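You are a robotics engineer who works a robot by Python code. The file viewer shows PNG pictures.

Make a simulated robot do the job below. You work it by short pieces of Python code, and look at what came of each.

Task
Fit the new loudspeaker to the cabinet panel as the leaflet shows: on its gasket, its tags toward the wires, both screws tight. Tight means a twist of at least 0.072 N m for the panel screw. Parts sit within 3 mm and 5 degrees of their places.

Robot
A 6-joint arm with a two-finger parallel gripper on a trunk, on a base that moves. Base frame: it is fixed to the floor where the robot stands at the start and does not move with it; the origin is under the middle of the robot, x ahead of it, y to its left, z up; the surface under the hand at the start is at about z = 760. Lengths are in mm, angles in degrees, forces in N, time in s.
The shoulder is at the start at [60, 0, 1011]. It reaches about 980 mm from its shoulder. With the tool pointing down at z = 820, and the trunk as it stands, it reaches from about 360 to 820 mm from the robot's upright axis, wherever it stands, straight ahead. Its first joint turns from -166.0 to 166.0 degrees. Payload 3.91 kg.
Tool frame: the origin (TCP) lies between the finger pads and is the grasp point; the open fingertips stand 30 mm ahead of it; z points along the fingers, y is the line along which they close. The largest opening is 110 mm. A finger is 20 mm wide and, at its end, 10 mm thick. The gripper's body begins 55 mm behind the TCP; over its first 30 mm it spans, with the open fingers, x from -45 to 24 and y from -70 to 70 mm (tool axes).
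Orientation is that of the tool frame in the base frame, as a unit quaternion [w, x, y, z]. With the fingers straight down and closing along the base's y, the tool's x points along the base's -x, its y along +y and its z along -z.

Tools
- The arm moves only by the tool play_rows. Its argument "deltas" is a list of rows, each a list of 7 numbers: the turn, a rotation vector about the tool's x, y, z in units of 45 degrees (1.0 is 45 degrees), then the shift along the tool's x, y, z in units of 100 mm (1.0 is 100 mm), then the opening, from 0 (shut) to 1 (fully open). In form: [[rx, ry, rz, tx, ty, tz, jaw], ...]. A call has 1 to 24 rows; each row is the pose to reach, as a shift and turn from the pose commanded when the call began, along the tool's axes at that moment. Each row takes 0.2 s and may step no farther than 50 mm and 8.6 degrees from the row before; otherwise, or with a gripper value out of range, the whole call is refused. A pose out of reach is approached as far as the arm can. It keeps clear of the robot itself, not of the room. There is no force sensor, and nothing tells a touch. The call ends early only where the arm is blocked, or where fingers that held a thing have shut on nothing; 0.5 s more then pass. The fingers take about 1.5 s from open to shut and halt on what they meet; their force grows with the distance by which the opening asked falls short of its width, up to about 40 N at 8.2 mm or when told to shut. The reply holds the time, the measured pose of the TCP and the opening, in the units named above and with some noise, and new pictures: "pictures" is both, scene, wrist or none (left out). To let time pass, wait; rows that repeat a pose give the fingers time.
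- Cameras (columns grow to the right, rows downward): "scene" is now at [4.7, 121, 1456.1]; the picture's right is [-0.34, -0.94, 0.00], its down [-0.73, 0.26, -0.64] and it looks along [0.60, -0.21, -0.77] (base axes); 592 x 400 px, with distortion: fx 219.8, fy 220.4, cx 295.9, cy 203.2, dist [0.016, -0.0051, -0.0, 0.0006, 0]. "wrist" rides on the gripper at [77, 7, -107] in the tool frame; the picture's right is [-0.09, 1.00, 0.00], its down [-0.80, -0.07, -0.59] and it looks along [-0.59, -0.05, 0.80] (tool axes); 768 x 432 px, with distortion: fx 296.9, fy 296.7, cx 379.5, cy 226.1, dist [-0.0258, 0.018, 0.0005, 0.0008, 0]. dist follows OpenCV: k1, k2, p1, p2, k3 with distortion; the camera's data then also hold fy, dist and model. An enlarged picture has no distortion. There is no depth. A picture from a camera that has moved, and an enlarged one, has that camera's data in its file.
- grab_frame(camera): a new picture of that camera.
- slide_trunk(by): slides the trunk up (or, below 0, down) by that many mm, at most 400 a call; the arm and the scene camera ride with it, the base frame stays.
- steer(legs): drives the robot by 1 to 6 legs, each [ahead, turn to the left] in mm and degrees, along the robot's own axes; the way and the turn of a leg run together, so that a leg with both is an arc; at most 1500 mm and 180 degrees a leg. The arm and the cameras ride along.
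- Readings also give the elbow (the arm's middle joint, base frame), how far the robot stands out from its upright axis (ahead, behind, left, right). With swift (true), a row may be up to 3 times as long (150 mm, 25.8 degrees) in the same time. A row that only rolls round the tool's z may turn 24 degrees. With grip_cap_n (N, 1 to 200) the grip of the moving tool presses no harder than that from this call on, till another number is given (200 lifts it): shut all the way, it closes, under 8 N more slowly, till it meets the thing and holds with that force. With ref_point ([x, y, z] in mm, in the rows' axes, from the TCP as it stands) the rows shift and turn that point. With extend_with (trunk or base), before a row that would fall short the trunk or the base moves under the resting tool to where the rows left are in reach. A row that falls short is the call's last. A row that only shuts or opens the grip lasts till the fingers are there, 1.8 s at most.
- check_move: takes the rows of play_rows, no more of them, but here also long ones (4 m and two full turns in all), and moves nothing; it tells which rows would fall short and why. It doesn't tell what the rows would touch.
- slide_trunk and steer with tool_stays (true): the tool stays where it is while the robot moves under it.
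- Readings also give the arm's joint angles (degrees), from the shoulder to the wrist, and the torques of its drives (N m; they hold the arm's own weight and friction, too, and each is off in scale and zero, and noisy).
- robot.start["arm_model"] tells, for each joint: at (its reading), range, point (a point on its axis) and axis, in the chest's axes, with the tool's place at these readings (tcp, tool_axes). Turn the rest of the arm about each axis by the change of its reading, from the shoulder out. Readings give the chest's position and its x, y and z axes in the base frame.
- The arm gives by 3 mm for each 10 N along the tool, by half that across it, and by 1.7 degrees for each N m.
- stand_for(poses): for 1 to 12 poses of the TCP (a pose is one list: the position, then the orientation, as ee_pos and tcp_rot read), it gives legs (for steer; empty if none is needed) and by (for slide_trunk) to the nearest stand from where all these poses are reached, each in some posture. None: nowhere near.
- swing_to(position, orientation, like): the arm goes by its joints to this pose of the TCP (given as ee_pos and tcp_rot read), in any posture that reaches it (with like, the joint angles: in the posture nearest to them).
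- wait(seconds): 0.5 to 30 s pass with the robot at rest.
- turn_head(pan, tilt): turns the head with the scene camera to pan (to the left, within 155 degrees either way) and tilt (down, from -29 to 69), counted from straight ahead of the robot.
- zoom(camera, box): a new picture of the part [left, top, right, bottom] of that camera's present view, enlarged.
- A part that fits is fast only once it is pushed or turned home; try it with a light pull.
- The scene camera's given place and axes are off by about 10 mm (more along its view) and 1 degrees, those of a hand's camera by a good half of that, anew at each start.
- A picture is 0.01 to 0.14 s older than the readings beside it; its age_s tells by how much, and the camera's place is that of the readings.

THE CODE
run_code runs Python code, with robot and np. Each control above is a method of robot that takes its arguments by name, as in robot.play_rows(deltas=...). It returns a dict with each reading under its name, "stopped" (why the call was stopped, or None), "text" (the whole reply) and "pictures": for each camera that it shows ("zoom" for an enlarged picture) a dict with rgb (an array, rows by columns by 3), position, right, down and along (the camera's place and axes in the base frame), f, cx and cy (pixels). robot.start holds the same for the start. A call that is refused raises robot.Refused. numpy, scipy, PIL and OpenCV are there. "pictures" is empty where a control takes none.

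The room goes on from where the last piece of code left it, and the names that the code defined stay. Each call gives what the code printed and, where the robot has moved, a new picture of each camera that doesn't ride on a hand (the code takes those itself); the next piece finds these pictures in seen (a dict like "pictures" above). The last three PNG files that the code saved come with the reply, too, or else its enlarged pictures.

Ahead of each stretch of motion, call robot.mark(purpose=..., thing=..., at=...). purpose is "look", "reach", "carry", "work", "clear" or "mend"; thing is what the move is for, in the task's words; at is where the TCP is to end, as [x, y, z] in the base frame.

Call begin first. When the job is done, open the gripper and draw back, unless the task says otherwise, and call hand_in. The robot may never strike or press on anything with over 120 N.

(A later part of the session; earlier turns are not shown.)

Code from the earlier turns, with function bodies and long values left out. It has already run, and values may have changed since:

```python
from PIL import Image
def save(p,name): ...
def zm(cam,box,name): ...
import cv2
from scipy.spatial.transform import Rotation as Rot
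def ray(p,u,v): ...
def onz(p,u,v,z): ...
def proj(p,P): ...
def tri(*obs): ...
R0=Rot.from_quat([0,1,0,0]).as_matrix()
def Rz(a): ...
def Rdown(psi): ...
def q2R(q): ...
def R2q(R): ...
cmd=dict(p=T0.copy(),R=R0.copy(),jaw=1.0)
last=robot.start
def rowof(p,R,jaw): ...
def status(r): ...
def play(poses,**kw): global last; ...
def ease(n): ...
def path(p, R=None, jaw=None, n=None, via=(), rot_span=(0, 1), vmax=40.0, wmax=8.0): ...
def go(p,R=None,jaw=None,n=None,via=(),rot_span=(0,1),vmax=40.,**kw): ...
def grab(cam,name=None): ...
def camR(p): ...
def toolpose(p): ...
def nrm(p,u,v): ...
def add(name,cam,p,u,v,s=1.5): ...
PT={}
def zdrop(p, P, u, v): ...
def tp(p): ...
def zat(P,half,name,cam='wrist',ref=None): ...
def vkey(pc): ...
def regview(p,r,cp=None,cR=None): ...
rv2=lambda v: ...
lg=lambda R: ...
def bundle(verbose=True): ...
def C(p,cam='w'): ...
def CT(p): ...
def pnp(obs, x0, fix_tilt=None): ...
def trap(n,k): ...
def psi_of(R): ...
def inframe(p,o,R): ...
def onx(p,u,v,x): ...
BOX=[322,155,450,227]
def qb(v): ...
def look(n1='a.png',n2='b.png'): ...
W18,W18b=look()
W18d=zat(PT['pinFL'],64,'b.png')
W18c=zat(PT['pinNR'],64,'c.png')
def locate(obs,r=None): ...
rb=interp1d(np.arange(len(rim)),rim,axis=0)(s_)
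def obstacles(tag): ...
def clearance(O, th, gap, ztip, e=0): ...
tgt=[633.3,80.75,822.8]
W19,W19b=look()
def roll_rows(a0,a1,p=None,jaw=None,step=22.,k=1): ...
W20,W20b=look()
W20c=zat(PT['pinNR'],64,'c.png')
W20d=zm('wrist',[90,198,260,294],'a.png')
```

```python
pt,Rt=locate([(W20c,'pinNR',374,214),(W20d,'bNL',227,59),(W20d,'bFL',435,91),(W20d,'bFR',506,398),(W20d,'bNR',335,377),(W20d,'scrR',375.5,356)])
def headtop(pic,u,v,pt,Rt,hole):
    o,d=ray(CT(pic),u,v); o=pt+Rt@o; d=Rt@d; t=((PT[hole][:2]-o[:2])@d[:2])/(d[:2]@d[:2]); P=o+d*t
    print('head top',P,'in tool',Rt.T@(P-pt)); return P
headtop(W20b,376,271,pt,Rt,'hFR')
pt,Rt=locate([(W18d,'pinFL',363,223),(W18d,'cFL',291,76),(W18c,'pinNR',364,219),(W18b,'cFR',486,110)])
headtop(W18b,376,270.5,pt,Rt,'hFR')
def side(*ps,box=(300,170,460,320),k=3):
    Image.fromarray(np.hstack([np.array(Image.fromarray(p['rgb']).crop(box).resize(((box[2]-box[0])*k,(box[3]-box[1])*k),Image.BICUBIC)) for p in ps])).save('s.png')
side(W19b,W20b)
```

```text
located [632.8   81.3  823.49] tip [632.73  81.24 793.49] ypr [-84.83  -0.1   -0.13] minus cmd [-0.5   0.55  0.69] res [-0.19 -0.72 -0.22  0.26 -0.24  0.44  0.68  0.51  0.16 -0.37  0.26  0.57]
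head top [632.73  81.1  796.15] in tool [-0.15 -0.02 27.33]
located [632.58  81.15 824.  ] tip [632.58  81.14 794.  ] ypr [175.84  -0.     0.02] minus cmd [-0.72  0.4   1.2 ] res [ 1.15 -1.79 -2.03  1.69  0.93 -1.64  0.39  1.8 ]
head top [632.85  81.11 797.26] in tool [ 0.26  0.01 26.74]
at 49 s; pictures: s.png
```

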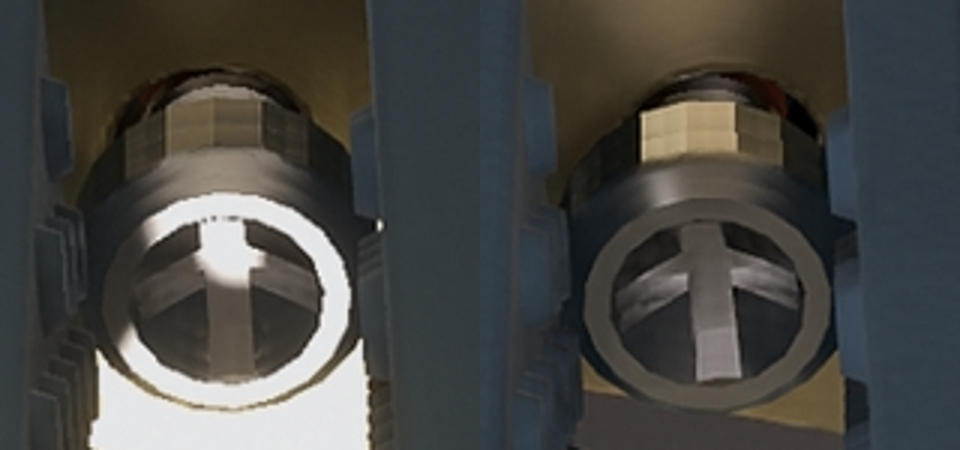

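```python
ths=np.arange(130,345,10)
print('th      ',ths.tolist())
for e in (4,6,7):
  for gap in (8,13):
    for zt in (3.5,2.5,1.5): print(e,gap,zt,np.round([clearance(obstacles(1),t,gap,zt,e) for t in ths],1).tolist())
tgt=[633.2,81.0,826.0]
robot.mark(purpose='work',thing='panel screw',at=tgt)
r=go(tgt,n=2)
W21,W21b=look(); W21c=zat(PT['pinNR'],64,'b.png',ref=W20); W21d=zm('wrist',[90,198,260,294],'c.png')
```

```text
th       [130, 140, 150, 160, 170, 180, 190, 200, 210, 220, 230, 240, 250, 260, 270, 280, 290, 300, 310, 320, 330, 340]
4 8 3.5 [-0.4, 0.0, -0.1, -0.1, -0.1, 0.9, 2.7, 4.4, 5.9, 7.0, 7.6, 6.6, 4.9, 3.1, 1.6, 0.5, 0.1, -0.1, 0.0, 0.0, -0.4, -0.6]
4 8 2.5 [-1.2, -0.6, -0.8, -0.8, -0.7, 0.5, 2.4, 4.2, 5.7, 6.8, 7.3, 6.3, 4.6, 2.8, 1.2, -0.1, -0.6, -0.8, -0.7, -0.6, -1.3, -1.5]
4 8 1.5 [-1.5, -0.8, -1.1, -1.1, -0.9, 0.4, 2.3, 4.1, 5.7, 6.8, 7.0, 6.0, 4.3, 2.5, 0.9, -0.4, -0.9, -1.2, -1.0, -0.8, -1.9, -2.5]
4 13 3.5 [-1.8, -1.6, -1.6, -1.8, -0.6, 0.6, 2.4, 4.4, 5.9, 7.0, 7.6, 6.6, 4.6, 2.4, 0.6, -0.4, -0.5, -0.5, -1.8, -1.6, -1.6, -2.7]
4 13 2.5 [-2.5, -2.3, -2.2, -2.4, -1.5, 0.0, 2.1, 4.2, 5.7, 6.8, 7.3, 6.3, 4.2, 2.1, 0.1, -1.3, -1.5, -1.5, -1.9, -2.3, -2.2, -2.7]
4 13 1.5 [-3.2, -2.9, -2.7, -2.8, -2.1, -0.3, 1.8, 4.0, 5.7, 6.8, 7.0, 6.0, 3.9, 1.8, -0.2, -1.9, -2.5, -2.5, -2.5, -2.9, -2.7, -2.8]
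6 8 3.5 [-0.4, 0.0, 0.2, 0.2, 1.0, 2.7, 4.6, 6.3, 7.8, 8.9, 9.5, 8.5, 6.8, 4.9, 3.2, 1.7, 0.7, 0.3, 0.2, 0.1, -0.4, -0.6]
6 8 2.5 [-1.2, -0.6, -0.5, -0.3, 0.6, 2.4, 4.4, 6.2, 7.7, 8.8, 9.2, 8.2, 6.4, 4.6, 2.9, 1.4, 0.2, -0.3, -0.5, -0.5, -1.3, -1.5]
6 8 1.5 [-1.5, -0.8, -0.7, -0.5, 0.5, 2.3, 4.1, 6.0, 7.7, 8.7, 8.9, 7.9, 6.1, 4.3, 2.6, 1.1, -0.1, -0.6, -0.8, -0.8, -1.9, -2.5]
6 13 3.5 [-1.8, -1.6, -1.6, -0.8, 0.4, 2.1, 4.2, 6.3, 7.8, 8.9, 9.5, 8.5, 6.4, 4.2, 2.1, 0.5, -0.4, -0.5, -0.5, -1.6, -1.6, -3.1]
6 13 2.5 [-2.5, -2.3, -2.2, -1.7, -0.2, 1.8, 3.9, 6.2, 7.7, 8.8, 9.2, 8.2, 6.1, 3.9, 1.8, -0.1, -1.4, -1.5, -1.5, -2.0, -2.2, -3.1]
6 13 1.5 [-3.2, -2.9, -2.7, -2.3, -0.5, 1.4, 3.6, 5.9, 7.7, 8.7, 8.9, 7.9, 5.8, 3.6, 1.5, -0.4, -2.0, -2.5, -2.5, -2.5, -2.7, -3.1]
7 8 3.5 [-0.4, 0.0, 0.3, 0.4, 1.8, 3.6, 5.6, 7.3, 8.8, 9.9, 10.5, 9.5, 7.7, 5.8, 4.0, 2.4, 1.2, 0.5, 0.3, 0.1, -0.4, -0.6]
7 8 2.5 [-1.2, -0.6, -0.3, -0.0, 1.4, 3.4, 5.4, 7.2, 8.7, 9.8, 10.1, 9.2, 7.4, 5.5, 3.7, 2.1, 0.8, -0.0, -0.4, -0.5, -1.3, -1.5]
7 8 1.5 [-1.5, -0.8, -0.5, -0.2, 1.4, 3.2, 5.1, 7.0, 8.7, 9.7, 9.8, 8.9, 7.1, 5.2, 3.4, 1.8, 0.4, -0.3, -0.6, -0.8, -1.9, -2.5]
7 13 3.5 [-1.8, -1.6, -1.5, -0.3, 1.0, 2.9, 5.2, 7.3, 8.8, 9.9, 10.5, 9.5, 7.4, 5.1, 2.9, 1.1, -0.2, -0.5, -0.5, -1.3, -1.6, -3.1]
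7 13 2.5 [-2.5, -2.3, -2.2, -1.1, 0.6, 2.6, 4.9, 7.2, 8.7, 9.8, 10.1, 9.2, 7.1, 4.8, 2.6, 0.7, -0.9, -1.5, -1.5, -1.5, -2.2, -3.1]
7 13 1.5 [-3.2, -2.9, -2.7, -1.5, 0.3, 2.3, 4.5, 6.9, 8.7, 9.7, 9.8, 8.9, 6.7, 4.5, 2.3, 0.4, -1.3, -2.5, -2.5, -2.5, -2.6, -3.1]
t 49.9 pos [633.1, 80.9, 822.8] ypr [-84.81  -0.07  -0.25] grip 7.5 stopped None
  cmd [633.2  81.  826. ] [-85.   0.   0.] J [-8.1, 43.3, 0.0, 94.2, -0.2, 42.7, 93.1] tq [-0.03, -24.84, 0.67, -6.1, -0.05, -0.22, -0.14] chest [0.9, 0.5, 1010.8]
tool [632.    81.69 823.84] [-84.81  -0.09  -0.17] tip [631.92  81.64 793.84]
5.98 times; it has an f, cx and cy of its own (435, 768, 3)
4.45 times; it has an f, cx and cy of its own (435, 768, 3)
at 50 s; pictures: scene, a.png, b.png, c.png
```

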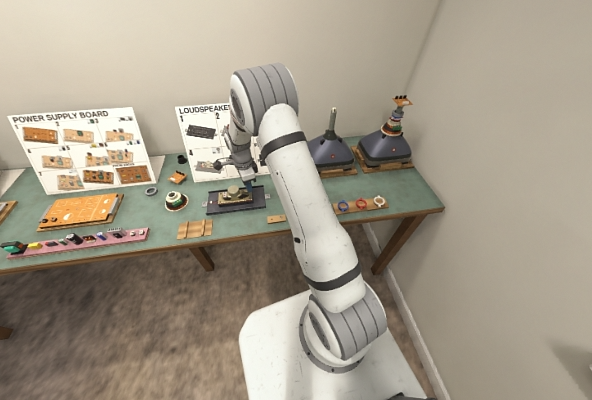

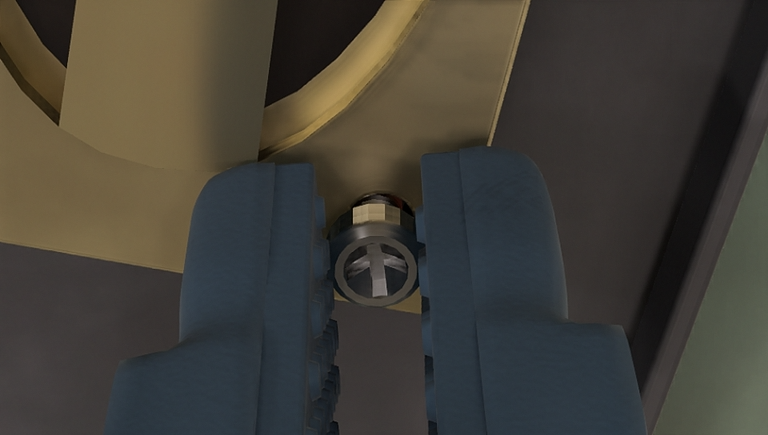

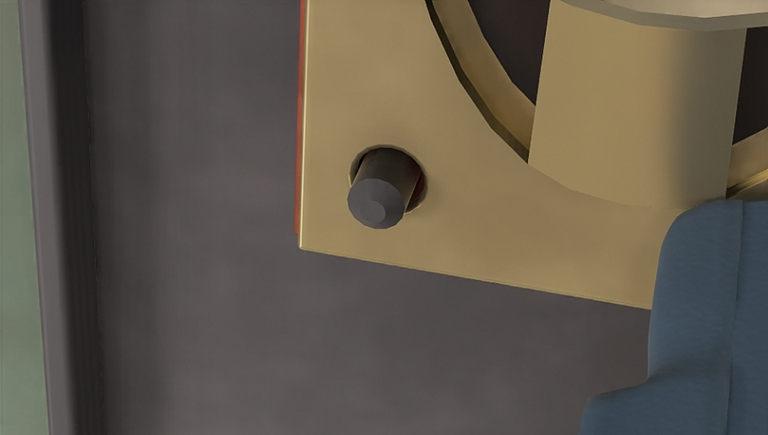

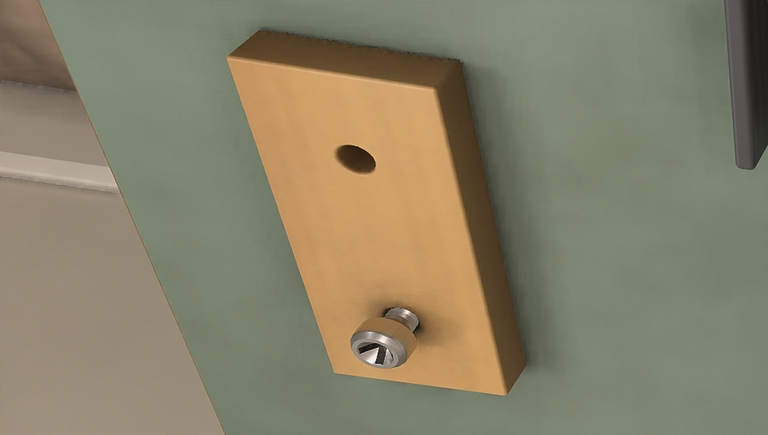

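```python
JO=14/110
HX=np.array([633.2,81.0])
def back_rows(a0,a1,z0,ztop,z1,step=22.,xy=None):
    xy=HX if xy is None else xy
    rr=roll_rows(a0,a1,step=step); n=len(rr)
    zs=[ztop]*n; zs[-1]=ztop-0.25*(ztop-z1)
    return [(np.r_[xy,z],R,JO) for z,(_,R,_) in zip(zs,rr)]+[(np.r_[xy,z1],rr[-1][1],JO)]
robot.mark(purpose='work',thing='panel screw',at=[*HX,823.9])
rows=[(cmd['p'].copy(),cmd['R'],JO)]+back_rows(-85,176,826,829,823.9)
r=play(rows); PSI=176
W22,W22b=look(); W22d=zat(PT['pinFL'],64,'b.png',ref=W18); W22c=zat(PT['pinNR'],64,'c.png',ref=W18)
```

```text
Traceback (most recent call last):
  File "code48", line 10, in <module>
    r=play(rows); PSI=176
  File "code7", line 19, in play
    r=robot.play_rows(deltas=rows,**kw)
Refused: row 2 steps farther than a row can; nothing moved
at 50 s; pictures: scene
```

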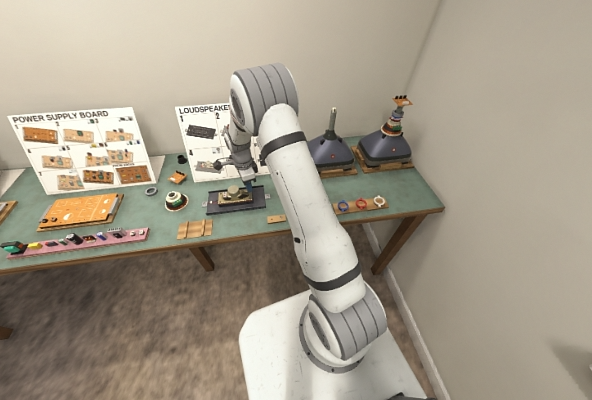

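```python
def back_rows(a0,a1,ztop,z1,step=22.,xy=None):
    xy=HX if xy is None else xy
    top=np.r_[xy,ztop]; n=int(np.ceil((a1-a0-16)/step))
    return [(top,Rdown(a),JO) for a in np.linspace(a0+8,a1-8,n+1)]+[(np.r_[xy,(ztop*2+z1)/3],Rdown(a1),JO),(np.r_[xy,z1],Rdown(a1),JO)]
rows=[(cmd['p'].copy(),cmd['R'],JO)]+back_rows(-85,176,829,823.9)
r=play(rows); PSI=176
W22,W22b=look(); W22d=zat(PT['pinFL'],64,'b.png',ref=W18); W22c=zat(PT['pinNR'],64,'c.png',ref=W18)
```

```text
t 53.7 pos [633.7, 80.9, 827.0] ypr [176.33  -0.    -0.11] grip 14.1 stopped None
  cmd [633.2  81.  823.9] [176.   0.   0.] J [-8.0, 43.1, 0.0, 94.3, 0.1, 42.6, -168.4] tq [0.77, -20.77, 0.34, -4.96, -0.13, -0.12, -0.06] chest [0.5, 0.4, 1011.0]
tool [633.5   80.72 825.78] [176.46   0.01   0.01] tip [633.5   80.72 795.78]
5.98 times; it has an f, cx and cy of its own (435, 768, 3)
at 54 s; pictures: scene, a.png, b.png, c.png
```

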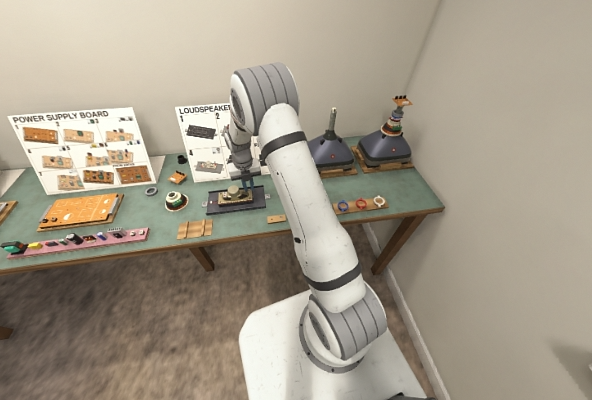

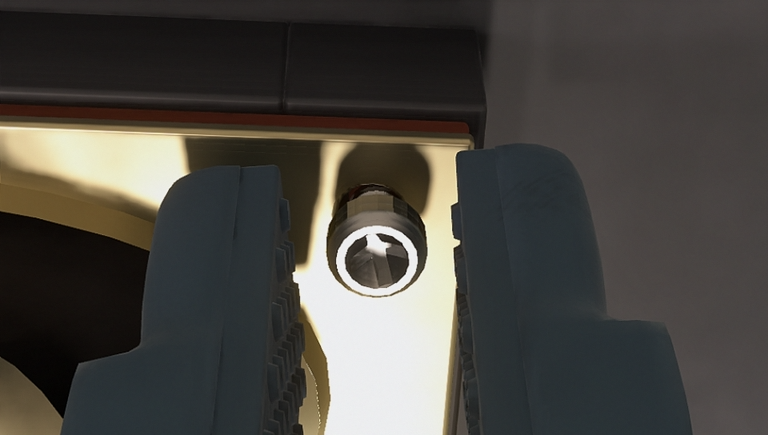

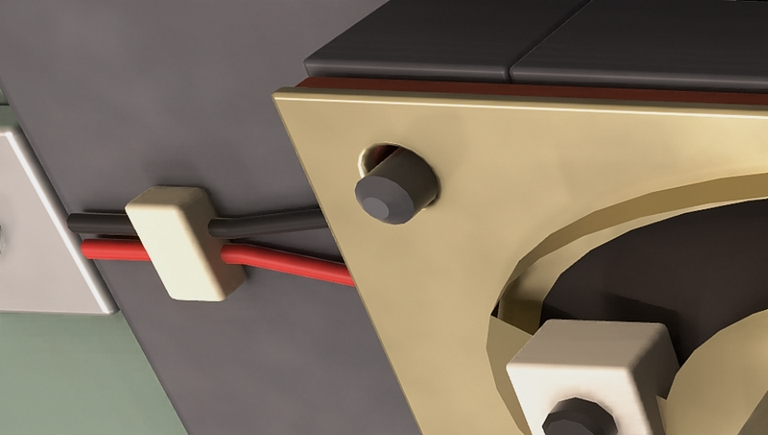

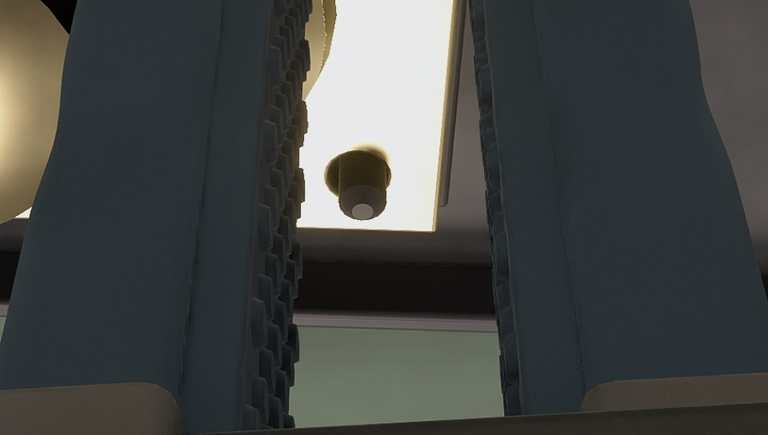

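```python
pt,Rt=locate([(W22d,'pinFL',375,208),(W22d,'cFL',304,61),(W22c,'pinNR',362,212),(W22b,'cFR',487,105)])
headtop(W22b,377,261,pt,Rt,'hFR')
side(W19b,W22b,box=(300,90,500,320),k=3)
print(r['text'])
```

```text
located [633.13  81.18 825.96] tip [633.16  81.17 795.96] ypr [176.38   0.05   0.  ] minus cmd [-0.07  0.18  2.06] res [ 1.25 -2.37 -1.91  1.53  0.47 -2.56  0.11  3.21]
head top [632.85  81.11 796.65] in tool [-0.31  0.08 29.3 ]
t: 53.7
ee_pos: [633.7, 80.9, 827.0]
tcp_rot: [-0.001, 1.0, -0.032, 0.0]
grip_width: 14.1
joint angles: [-8.0, 43.1, 0.0, 94.3, 0.1, 42.6, -168.4]
joint torques: [0.77, -20.77, 0.34, -4.96, -0.13, -0.12, -0.06]
elbow: [357.3, 38.6, 1280.7]
joints allow a turn about the tool's z of: [340.0, 0.0]
trunk travel left (down, up): [-436.0, 174.0]
robot x, y, heading: [-1.0, -1.5, 0.5]
stands out: [736.0, 260.0, 263.0, 263.0]
chest position: [0.5, 0.4, 1011.0]
chest axes: [[1.0, 0.0, 0.0001], [0.0, 1.0, 0.0], [-0.0001, 0.0, 1.0]]
head pan, tilt: [-19.7, 50.4]
at 54 s; pictures: s.png
```

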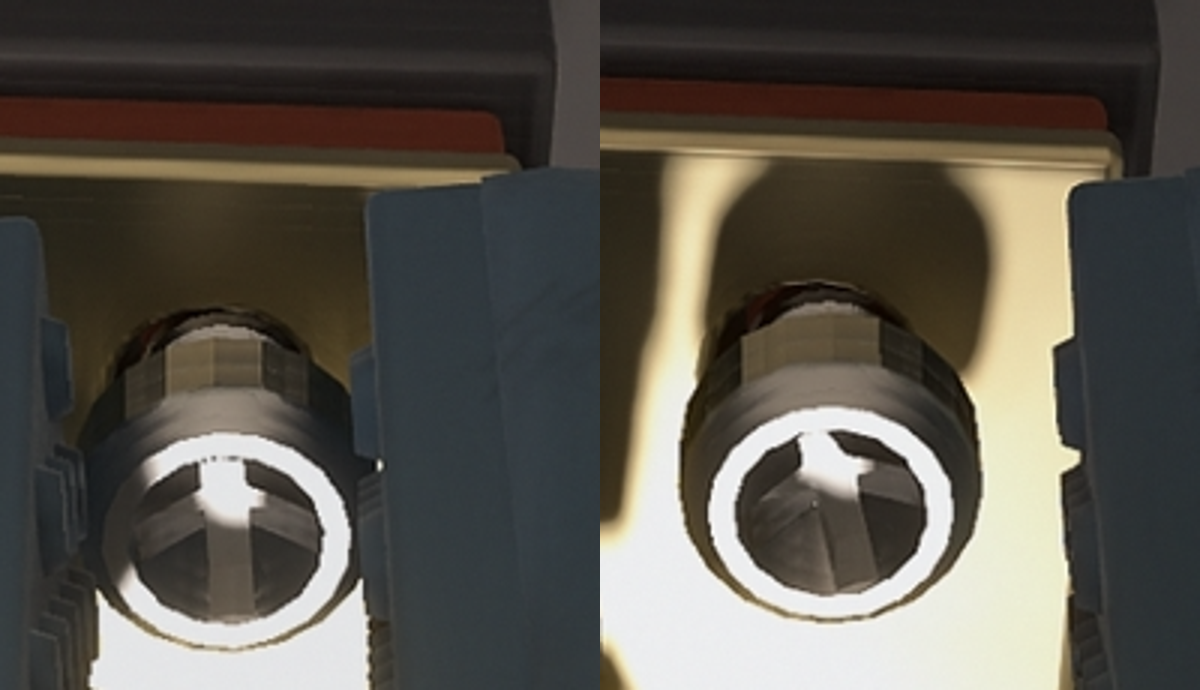

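```python
def obstacles2(tag):
    O=list(obstacles(tag)+[57,21,0])
    for f in np.linspace(0,1,24): O+=[(x*0.975*(1-f*0.43),y*0.945*(1-f*0.2),4+11.3*f) for x,y in rb]
    return np.array(O)-[57,21,0]
def clearance2(O,th,gap,ztip,e=0,rr=1.0):
    q=O[:,:2]@Rz(th)[:2,:2]; x=np.abs(q[:,0]+e); y=np.abs(q[:,1]); z=O[:,2]-ztip
    d=np.c_[x-(10-rr),y-(gap/2+10.3-rr),rr-z]
    return (np.linalg.norm(np.maximum(d,0),axis=1)+np.minimum(d.max(1),0)-rr).min()
O2=obstacles2(1)
print('now',[round(clearance2(obstacles2(0),97.4,14.1,6.8,0,rr),2) for rr in (0.1,1,2.5)],[round(clearance2(obstacles(0),97.4,14.1,6.8,0,rr),2) for rr in (0.1,1,2.5)])
ths=np.arange(150,305,5); print('th     ',ths.tolist())
for e in (6,7):
  for gap in (8,13):
    for zt in (4,2.5,1): print(e,gap,zt,np.round([clearance2(O2,t,gap,zt,e) for t in ths],1).tolist())
# head height from the oblique view of the other screw
pt20,Rt20=np.array([632.8,81.3,823.49]),Rot.from_euler('ZYX',[-84.83,-0.1,-0.13],degrees=True).as_matrix()@R0
cam20=inframe(CT(W20d),-Rt20.T@pt20,Rt20.T)
im=np.array(Image.fromarray(W20d['rgb']).crop((335,295,435,385)).resize((800,720),Image.BICUBIC))
for dz,rad,col in [(0,3.7,(255,0,0)),(-1,4.5,(0,255,0)),(-4.5,4.5,(0,0,255)),(-5,4.5,(0,255,255))]:
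    for t in range(0,360,8):
        u,v=proj(cam20,PT['scrR']+[rad*np.cos(np.radians(t)),rad*np.sin(np.radians(t)),dz]); cv2.circle(im,(int((u-335+.5)*8),int((v-295+.5)*8)),2,col,-1)
Image.fromarray(im).save('a.png')
```

```text
now [np.float64(-0.64), np.float64(-0.63), np.float64(0.28)] [np.float64(0.26), np.float64(0.39), np.float64(0.71)]
th      [150, 155, 160, 165, 170, 175, 180, 185, 190, 195, 200, 205, 210, 215, 220, 225, 230, 235, 240, 245, 250, 255, 260, 265, 270, 275, 280, 285, 290, 295, 300]
6 8 4 [-0.2, -0.1, -0.1, -0.2, 0.3, 1.3, 2.3, 3.3, 4.3, 5.3, 6.2, 7.0, 7.7, 8.3, 8.8, 9.3, 9.3, 8.9, 8.3, 7.4, 6.3, 5.3, 4.3, 3.4, 2.5, 1.6, 0.9, 0.4, 0.1, 0.0, -0.1]
6 8 2.5 [-1.0, -0.9, -0.7, -0.7, 0.1, 1.0, 1.9, 2.8, 3.8, 4.8, 5.9, 6.9, 7.6, 8.3, 8.6, 8.9, 8.8, 8.4, 7.8, 6.9, 5.9, 4.8, 3.8, 2.9, 2.0, 1.2, 0.4, -0.2, -0.5, -0.7, -0.9]
6 8 1 [-1.2, -1.2, -1.0, -0.8, -0.2, 0.5, 1.4, 2.3, 3.3, 4.3, 5.4, 6.4, 7.2, 7.8, 8.2, 8.5, 8.4, 8.0, 7.4, 6.5, 5.4, 4.4, 3.4, 2.4, 1.5, 0.8, -0.0, -0.7, -1.0, -1.0, -1.2]
6 13 4 [-1.6, -1.3, -1.0, -0.5, 0.0, 0.4, 1.4, 2.6, 3.9, 5.2, 6.2, 7.0, 7.7, 8.3, 8.8, 9.3, 9.3, 8.9, 8.3, 7.3, 6.0, 4.8, 3.6, 2.4, 1.4, 0.5, -0.2, -0.7, -1.0, -1.0, -1.2]
6 13 2.5 [-2.3, -2.3, -1.8, -1.5, -0.9, -0.1, 0.9, 2.2, 3.4, 4.7, 5.9, 6.9, 7.6, 8.3, 8.6, 8.9, 8.8, 8.4, 7.8, 6.8, 5.6, 4.3, 3.1, 2.0, 0.9, -0.1, -0.9, -1.5, -1.6, -2.0, -2.0]
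6 13 1 [-2.9, -2.9, -2.3, -1.9, -1.2, -0.6, 0.5, 1.7, 3.0, 4.2, 5.4, 6.4, 7.2, 7.8, 8.2, 8.5, 8.4, 8.0, 7.4, 6.4, 5.1, 3.9, 2.6, 1.5, 0.5, -0.5, -1.1, -1.8, -2.1, -2.5, -2.8]
7 8 4 [-0.0, -0.0, -0.1, 0.2, 1.2, 2.3, 3.2, 4.2, 5.2, 6.2, 7.2, 8.0, 8.7, 9.3, 9.8, 10.3, 10.2, 9.8, 9.3, 8.4, 7.3, 6.2, 5.2, 4.2, 3.3, 2.4, 1.6, 0.9, 0.4, 0.2, 0.1]
7 8 2.5 [-0.8, -0.6, -0.5, -0.1, 0.9, 1.8, 2.7, 3.7, 4.7, 5.8, 6.8, 7.8, 8.6, 9.2, 9.6, 9.8, 9.7, 9.3, 8.8, 7.9, 6.8, 5.8, 4.7, 3.8, 2.8, 2.0, 1.2, 0.4, -0.2, -0.4, -0.6]
7 8 1 [-1.1, -1.0, -0.7, -0.2, 0.5, 1.3, 2.2, 3.2, 4.2, 5.3, 6.4, 7.4, 8.2, 8.8, 9.2, 9.4, 9.4, 8.9, 8.4, 7.4, 6.3, 5.3, 4.3, 3.3, 2.4, 1.5, 0.8, 0.0, -0.6, -1.0, -1.0]
7 13 4 [-1.4, -1.0, -0.5, -0.1, 0.3, 1.2, 2.3, 3.6, 4.9, 6.1, 7.2, 8.0, 8.7, 9.3, 9.8, 10.3, 10.2, 9.8, 9.3, 8.3, 7.0, 5.7, 4.5, 3.3, 2.2, 1.2, 0.3, -0.3, -0.8, -1.0, -1.0]
7 13 2.5 [-2.3, -2.0, -1.5, -1.1, -0.3, 0.7, 1.9, 3.1, 4.4, 5.6, 6.8, 7.8, 8.6, 9.2, 9.6, 9.8, 9.7, 9.3, 8.8, 7.8, 6.5, 5.2, 4.0, 2.9, 1.8, 0.7, -0.2, -1.0, -1.5, -1.7, -2.0]
7 13 1 [-2.9, -2.5, -2.0, -1.3, -0.8, 0.3, 1.4, 2.6, 3.9, 5.1, 6.3, 7.4, 8.2, 8.8, 9.2, 9.4, 9.4, 8.9, 8.4, 7.3, 6.0, 4.7, 3.6, 2.4, 1.3, 0.3, -0.7, -1.1, -1.7, -2.1, -2.5]
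at 54 s; pictures: a.png
```

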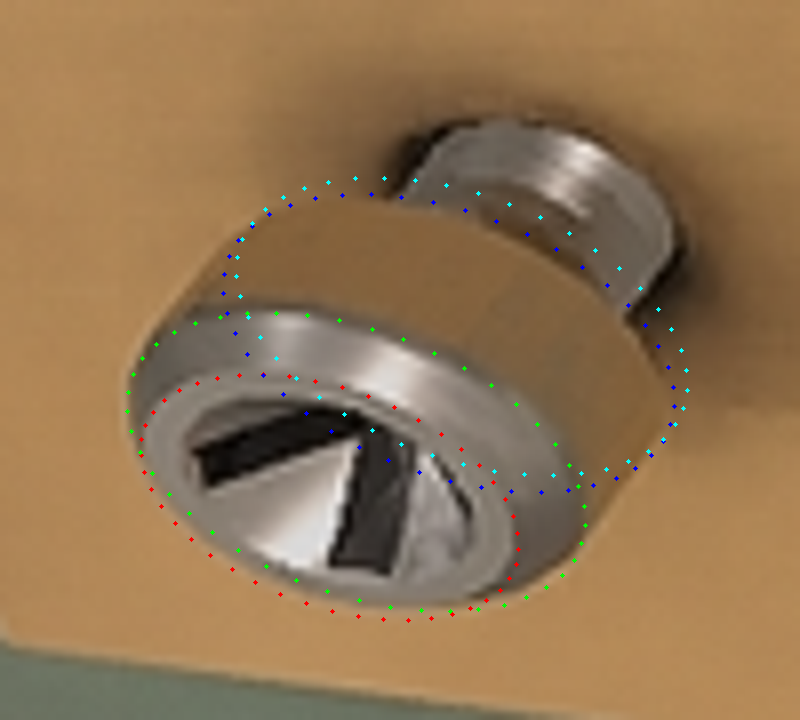

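```python
E=-6.5; JO=13.2/110
def playref(poses,**kw):
    # poses: (screw axis xy + TCP height, psi, jaw); the head sits at tool x = E
    global last
    ref=np.array([E,0,0.]); base=cmd['p']+cmd['R']@ref; rows=[]
    for P,a,j in poses:
        R=Rdown(a); t=cmd['R'].T@(np.array(P)-base)/100; t[np.abs(t)<1e-9]=0
        rv=lg(cmd['R'].T@R)/45; rv[np.abs(rv)<1e-9]=0
        rows.append([float(x) for x in (*rv,*t,j)])
    r=robot.play_rows(deltas=rows,ref_point=ref.tolist(),**kw)
    cmd.update(p=np.array(P)-R@ref,R=R,jaw=j); last=r
    print('t',r['t'],'pos',r['ee_pos'],'cmd',cmd['p'],'psi',round(psi_of(q2R(r['tcp_rot'])),2),'grip',r['grip_width'],'tq',r['joint torques'],r['stopped'])
    return r
def sweep(P,a0,a1,j,step=23.):
    n=int(np.ceil(abs(a1-a0)/step))+1
    return [(P,a0+f*(a1-a0),j) for f in trap(n,1)]
HX=np.array([633.1,81.0]); A0,A1=172.,72.; Z=823.4
P=np.r_[HX,Z]
robot.mark(purpose='work',thing='panel screw',at=(P-Rdown(A1)@[E,0,0]).tolist())
r=playref([(P+[0,0,2],A0+2,JO),(P,A0,JO),(P,A0,0.0)]+sweep(P,A0,A1,0.0),grip_cap_n=15)
W23,W23b=look(); save(W23,'b.png'); W23c=zat(PT['pinNR'],64,'c.png'); turned=261+100; crops=[W23b]
```

```text
Traceback (most recent call last):
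  File "code52", line 20, in <module>
    r=playref([(P+[0,0,2],A0+2,JO),(P,A0,JO),(P,A0,0.0)]+sweep(P,A0,A1,0.0),grip_cap_n=15)
  File "code52", line 10, in playref
    r=robot.play_rows(deltas=rows,ref_point=ref.tolist(),**kw)
Refused: row 5 steps farther than a row can; nothing moved
at 54 s; pictures: scene
```

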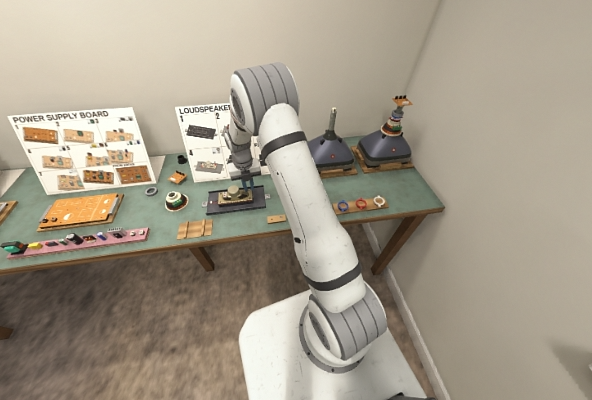

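```python
def sweep(P,a0,a1,j,step=17.):
    n=int(np.ceil(abs(a1-a0)/step))+1
    return [(P,a0+f*(a1-a0),j) for f in trap(n,1)]
r=playref([(P+[0,0,2],A0+2,JO),(P,A0,JO),(P,A0,0.0)]+sweep(P,A0,A1,0.0),grip_cap_n=15)
W23,W23b=look(); save(W23,'b.png'); W23c=zat(PT['pinNR'],64,'c.png'); turned=261+100; crops=[W23b]
```

```text
t 57.0 pos [631.4, 75.1, 822.4] cmd [631.09  74.82 823.4 ] psi 71.86 grip 7.9 tq [-1.12, -22.67, 0.59, -4.6, 0.08, 0.59, -0.09] None
tool [629.72  75.4  821.73] [71.8   0.22 -0.14] tip [629.75  75.27 791.73]
5.98 times; it has an f, cx and cy of its own (435, 768, 3)
at 57 s; pictures: scene, a.png, b.png, c.png
```

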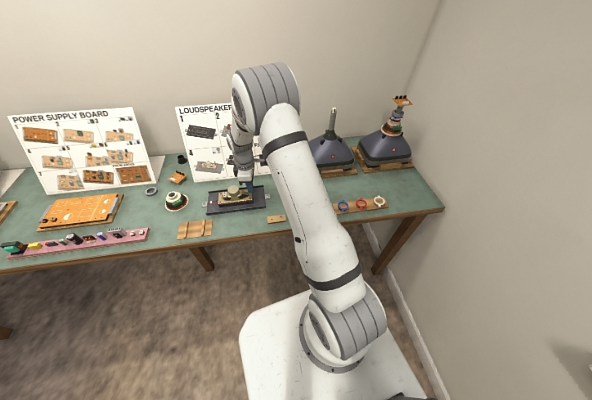

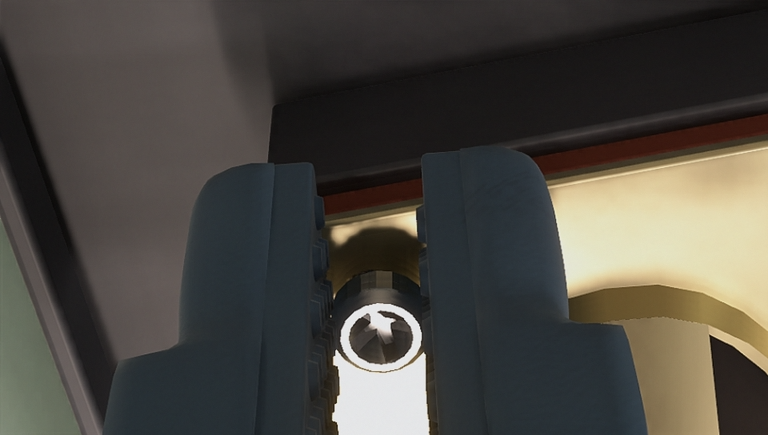

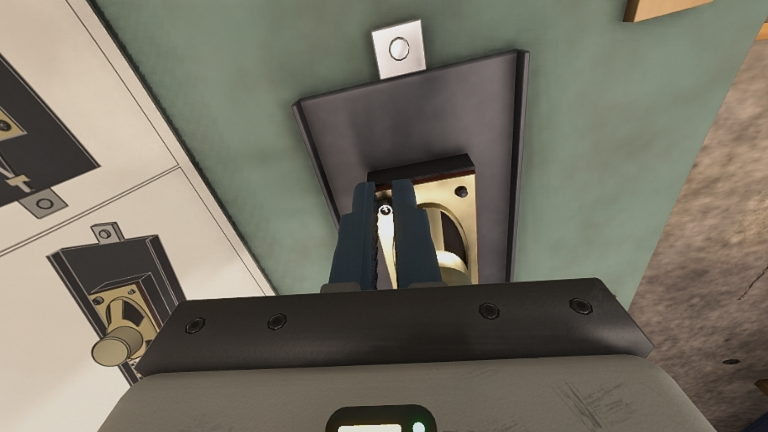

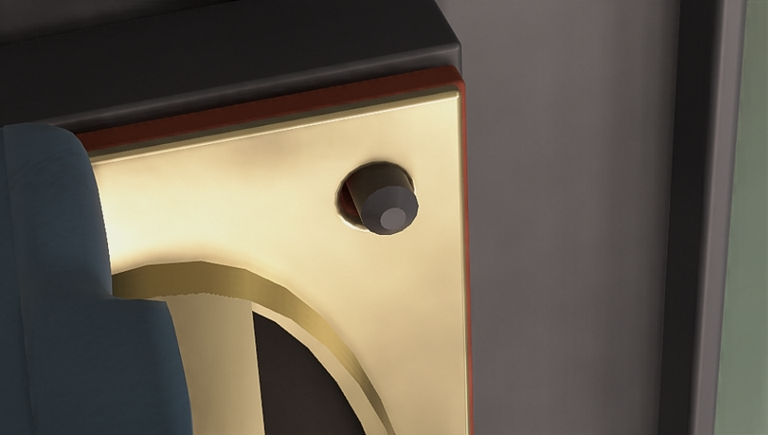

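```python
pt,Rt=locate([(W23c,'pinNR',392,219),(W23c,'cNR',461,43),(W23,'boltR',399.5,49)])
def ringc(p):
    g=p['rgb'].astype(float).min(2); best=None
    # ring template search
    yy,xx=np.mgrid[-46:47,-46:47]
    for asp in (0.84,0.88):
        rr=np.hypot(xx,yy/asp); T=((rr>34)&(rr<40)).astype(np.float32); T-=((rr>22)&(rr<31))*T.sum()/((rr>22)&(rr<31)).sum()*0.7; T-=((rr>43)&(rr<46)&(yy<0))*0.3*((rr>34)&(rr<40)).sum()/((rr>43)&(rr<46)&(yy<0)).sum()
        s=cv2.filter2D(g.astype(np.float32),-1,T.astype(np.float32))[230:385,340:420]
        v,u=np.unravel_index(s.argmax(),s.shape)
        if best is None or s.max()>best[0]: best=(s.max(),u+340,v+230)
    return best[1:]
def rect(p,uv=None,n=300,half=5.5):
    uv=uv or ringc(p); c=onz(CT(p),*uv,26.7)
    src=np.float32([proj(CT(p),c+[sx*half,sy*half,0]) for sx,sy in[(1,-1),(1,1),(-1,1),(-1,-1)]])
    H=cv2.getPerspectiveTransform(src,np.float32([[0,0],[n,0],[n,n],[0,n]]))
    im=cv2.warpPerspective(p['rgb'],H,(n,n),flags=cv2.INTER_CUBIC)
    im=(255*(im/255.)**0.6).astype('uint8')
    for a in range(0,360,10):
        r0,r1=(3.0,3.9) if a%90==0 else (3.05,3.4); k=n/2/half; d=np.array([np.sin(np.radians(a)),-np.cos(np.radians(a))])
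        cv2.line(im,tuple(np.round(n/2+d*r0*k).astype(int).tolist()),tuple(np.round(n/2+d*r1*k).astype(int).tolist()),(255,0,0),1)
    return im
def tile(ims,name='s.png',w=4):
    ims=list(ims)
    while len(ims)>w and len(ims)%w: ims.append(np.zeros_like(ims[0]))
    Image.fromarray(np.vstack([np.hstack(ims[i:i+w]) for i in range(0,len(ims),w)])).save(name)
print([ringc(p) for p in (W19b,W21b,W22b,W23b)])
headtop(W23b,381,338,pt,Rt,'hFR')
tile([rect(W19b),rect(W21b,(376,271)),rect(W22b),rect(W23b)])
```

```text
located [630.78  75.36 821.73] tip [630.82  75.23 791.73] ypr [71.79  0.21 -0.14] minus cmd [-0.31  0.54 -1.67] res [ 0.06 -1.5  -0.12  1.56  0.02 -0.32]
[(np.int64(376), np.int64(269)), (np.int64(375), np.int64(270)), (np.int64(377), np.int64(260)), (np.int64(381), np.int64(337))]
head top [632.8   81.12 795.98] in tool [-6.2  -0.05 25.72]
at 57 s; pictures: s.png
```

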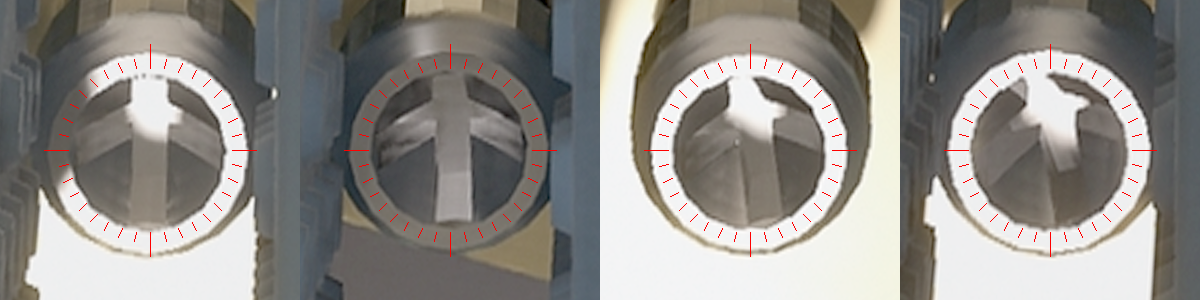

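```python
def cycle(Z,cap=15,a0=None,a1=None,step=17.):
    global turned
    a0=A0 if a0 is None else a0; a1=A1 if a1 is None else a1
    Pc=cmd['p']+cmd['R']@[E,0,0]; ac=a1+((psi_of(cmd['R'])-a1+180)%360-180); P=np.r_[HX,Z]
    b=sweep(Pc,ac,a0,JO); b[-1]=(P,a0,JO)
    r=playref([(Pc,ac,JO)]+b+[(P,a0,0.0)]+sweep(P,a0,a1,0.0,step),grip_cap_n=cap)
    turned+=a0-a1
    p=robot.zoom(camera='wrist',box=BOX)['pictures']['zoom']; crops.append(p); tp(p)
    return r['stopped'] is None and 6.5<r['grip_width']<9.8
for i in range(4):
    Z=823.0-0.22*i
    if not cycle(Z): break
print(turned)
tile([rect(p) for p in crops[-5:]],w=5)
save(crops[-1],'a.png'); Wf=grab('wrist'); Wc=zat(PT['pinNR'],64,'c.png',ref=W23)
```

```text
t 62.2 pos [631.3, 75.0, 822.6] cmd [631.09  74.82 823.  ] psi 72.18 grip 8.1 tq [-1.48, -26.39, 0.49, -5.36, 0.04, 0.33, -0.06] None
tool [629.57  75.24 821.94] [72.1   0.22 -0.32] tip [629.69  75.08 791.94]
t 66.9 pos [632.1, 74.9, 824.1] cmd [631.09  74.82 822.78] psi 72.02 grip 7.3 tq [-0.45, -22.34, 0.7, -5.08, 0.03, 0.2, -0.12] None
tool [630.28  75.47 822.62] [71.95 -0.06 -0.3 ] tip [630.43  75.45 792.62]
t 71.5 pos [630.8, 74.5, 823.8] cmd [631.09  74.82 822.56] psi 71.86 grip 7.3 tq [-1.14, -22.08, 0.31, -4.38, 0.31, 0.75, -0.17] None
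tool [631.02  74.54 824.28] [71.79  0.09 -0.09] tip [631.04  74.48 794.28]
t 76.2 pos [630.7, 74.7, 823.5] cmd [631.09  74.82 822.34] psi 71.61 grip 7.6 tq [-1.22, -21.93, 0.4, -3.88, 0.15, 0.35, -0.08] None
tool [630.03  74.94 822.67] [71.69  0.12 -0.26] tip [630.14  74.84 792.67]
761.0
at 76 s; pictures: scene, s.png, a.png, c.png
```

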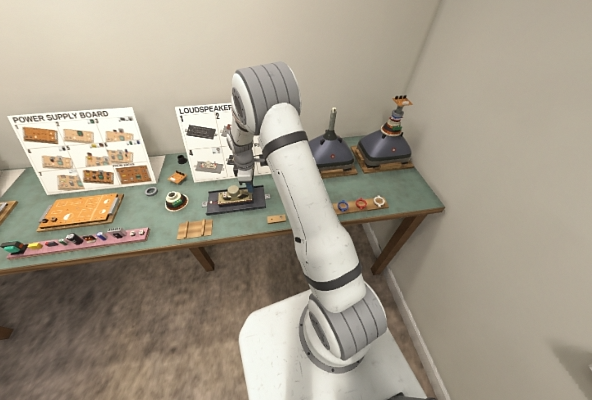

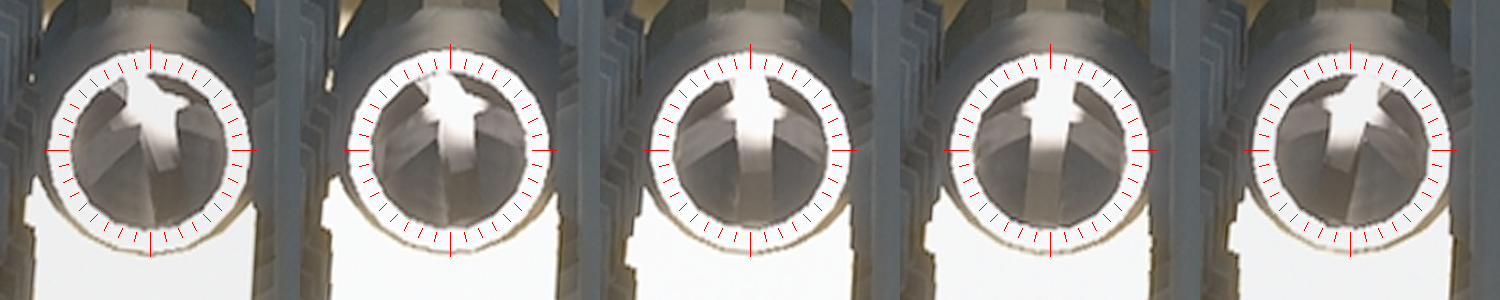

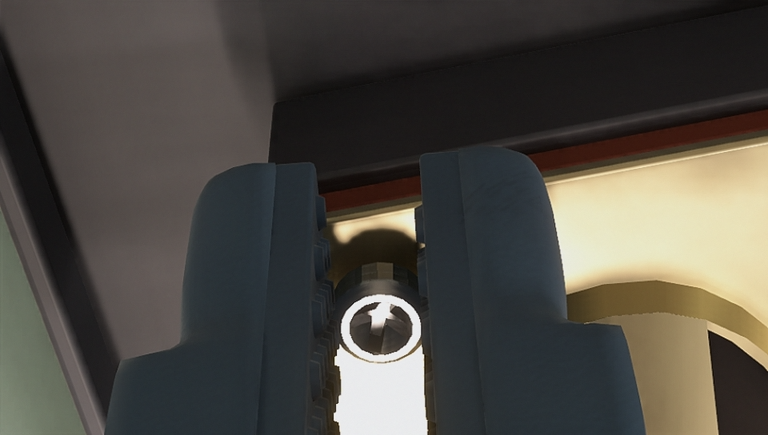

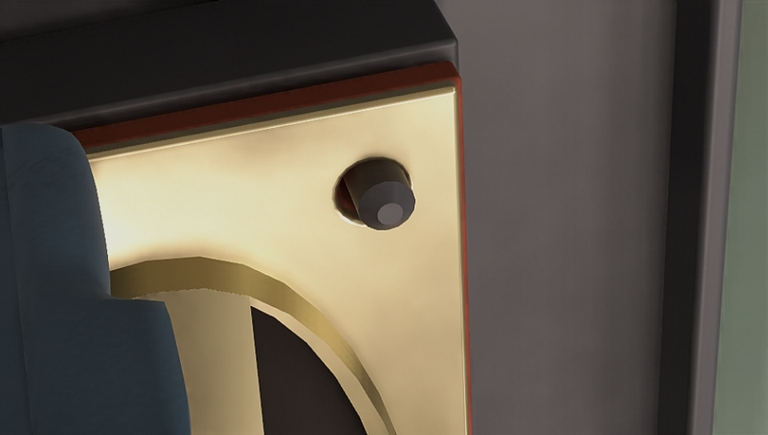

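```python
def track(ref,uv,p,h=22,s=30):
    u,v=uv; T=ref['rgb'][v-h:v+h+1,u-h:u+h+1]; y0=max(0,v-h-s); x0=max(0,u-h-s)
    m=cv2.matchTemplate(p['rgb'][y0:v+h+s+1,x0:u+h+s+1],T,cv2.TM_CCOEFF_NORMED); j,i=np.unravel_index(m.argmax(),m.shape)
    f=lambda a,b,c:0.5*(a-c)/(a-2*b+c)
    return x0+i+h+f(*m[j,i-1:i+2]),y0+j+h+f(*m[j-1:j+2,i])
def measure1():
    Wf=grab('wrist'); Wc=zat(PT['pinNR'],64,None,ref=W23); Wb=robot.zoom(camera='wrist',box=BOX)['pictures']['zoom']
    pt,Rt=locate([(Wc,'pinNR',*track(W23c,(392,219),Wc,16)),(Wc,'cNR',*track(W23c,(461,43),Wc)),(Wf,'boltR',*(np.array(track(W23,(399,49),Wf))+[0.5,0]))])
    return headtop(Wb,*track(W23b,(381,338),Wb,40),pt,Rt,'hFR')
measure1()
A0=168.
for i in range(3):
    Z=821.5-0.22*i
    ok=cycle(Z); measure1()
    if not ok: break
print(turned)
tile([rect(p) for p in crops[-4:]],w=5); save(crops[-1],'a.png')
```

```text
located [630.63  75.13 822.87] tip [630.74  75.03 792.87] ypr [71.67  0.11 -0.26] minus cmd [-0.46  0.31  0.53] res [-0.06 -1.43 -0.05  1.6   0.32 -0.4 ]
head top [632.8   81.12 795.29] in tool [-6.42 -0.05 27.57]
t 80.8 pos [631.9, 76.5, 821.9] cmd [631.09  74.82 821.5 ] psi 71.61 grip 7.8 tq [0.61, -24.5, 0.78, -4.36, -0.02, 0.73, -0.06] None
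tool [628.99  75.37 821.95] [71.53 -0.02 -0.14] tip [629.07  75.36 791.95]
located [630.81  75.66 821.39] tip [630.89  75.65 791.39] ypr [71.53 -0.03 -0.15] minus cmd [-0.28  0.84 -0.11] res [-0.04 -1.45 -0.15  1.4   0.13 -0.45]
head top [632.77  81.13 794.92] in tool [-5.8  -0.05 26.47]
t 85.5 pos [632.0, 75.8, 821.8] cmd [631.09  74.82 821.28] psi 71.93 grip 8.2 tq [-0.8, -24.45, 0.6, -5.86, 0.11, 0.28, -0.11] None
tool [630.75  74.54 820.43] [71.87 -0.08 -0.16] tip [630.84  74.56 790.43]
located [630.72  75.18 820.78] tip [630.81  75.2  790.78] ypr [71.86 -0.08 -0.16] minus cmd [-0.37  0.37 -0.5 ] res [ 0.27 -1.65 -0.08  1.6   0.14 -0.44]
head top [632.8   81.12 794.71] in tool [-6.25 -0.05 26.08]
t 90.1 pos [631.9, 75.9, 821.6] cmd [631.09  74.82 821.06] psi 71.61 grip 8.2 tq [-1.24, -24.02, 0.44, -4.74, 0.2, 0.59, -0.03] None
tool [629.42  75.4  820.8 ] [71.66  0.12 -0.46] tip [629.63  75.27 790.8 ]
located [630.57  75.39 820.67] tip [630.78  75.25 790.67] ypr [71.66  0.12 -0.47] minus cmd [-0.52  0.57 -0.39] res [ 0.07 -1.61 -0.11  1.51  0.15 -0.45]
head top [632.77  81.13 794.63] in tool [-6.2  -0.07 26.03]
1049.0
at 90 s; pictures: scene, s.png, a.png
```

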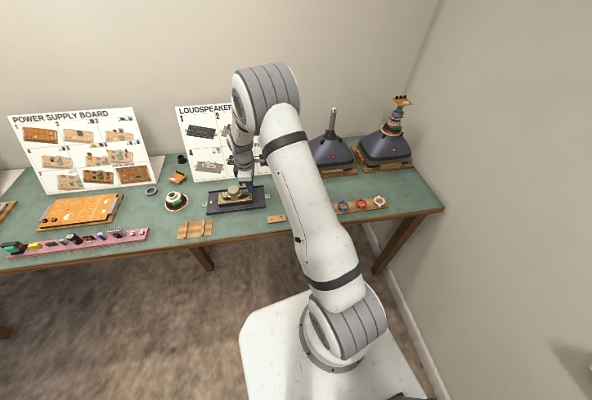

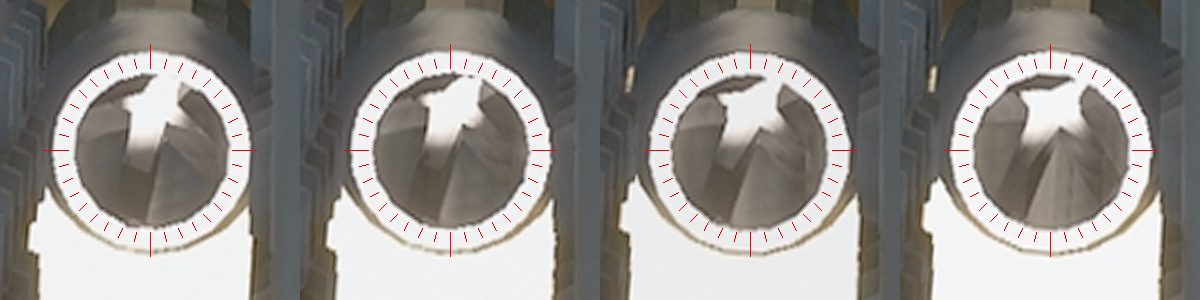

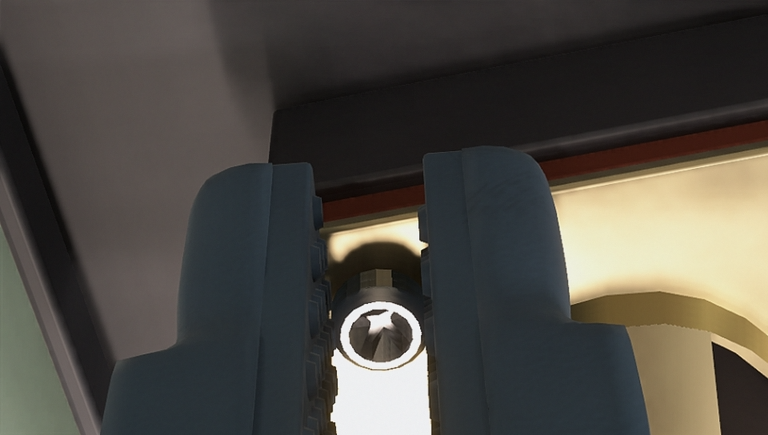

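```python
for i in range(3):
    ok=cycle(820.8); measure1()
    if not ok: break
print(turned)
tile([rect(p) for p in crops[-4:]],w=5); save(crops[-1],'a.png')
```

```text
t 94.8 pos [632.2, 76.2, 822.2] cmd [631.09  74.82 820.8 ] psi 71.77 grip 8.3 tq [-0.81, -22.41, 0.84, -5.08, 0.08, 0.5, -0.08] None
tool [630.21  75.3  821.47] [71.92  0.26 -0.12] tip [630.22  75.15 791.47]
located [630.88  75.55 821.3 ] tip [630.89  75.41 791.3 ] ypr [71.91  0.25 -0.12] minus cmd [-0.21  0.73  0.5 ] res [ 0.25 -1.7  -0.23  1.59  0.32 -0.42]
head top [632.82  81.11 794.39] in tool [-6.01 -0.06 26.89]
t 99.4 pos [632.0, 75.8, 821.9] cmd [631.09  74.82 820.8 ] psi 71.86 grip 8.4 tq [-1.47, -23.15, 0.57, -4.01, 0.09, 0.48, -0.09] None
tool [629.73  75.39 821.74] [71.8  -0.07 -0.33] tip [629.9   75.38 791.74]
located [630.63  75.11 821.12] tip [630.81  75.1  791.12] ypr [71.79 -0.07 -0.33] minus cmd [-0.46  0.3   0.32] res [ 0.08 -1.71 -0.11  1.48  0.2  -0.34]
head top [632.84  81.1  794.16] in tool [-6.35 -0.07 26.97]
t 104.0 pos [632.3, 76.2, 821.5] cmd [631.09  74.82 820.8 ] psi 71.77 grip 7.7 tq [0.62, -23.72, 0.58, -3.67, -0.23, 0.83, -0.05] None
tool [630.81  75.24 819.8 ] [71.85 -0.    0.07] tip [630.77  75.25 789.8 ]
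located [631.    75.67 820.31] tip [630.96  75.68 790.31] ypr [71.85 -0.01  0.07] minus cmd [-0.09  0.85 -0.49] res [ 0.27 -1.51 -0.12  1.46  0.15 -0.48]
head top [632.78  81.13 793.84] in tool [-5.74 -0.03 26.47]
1337.0
at 104 s; pictures: scene, s.png, a.png
```

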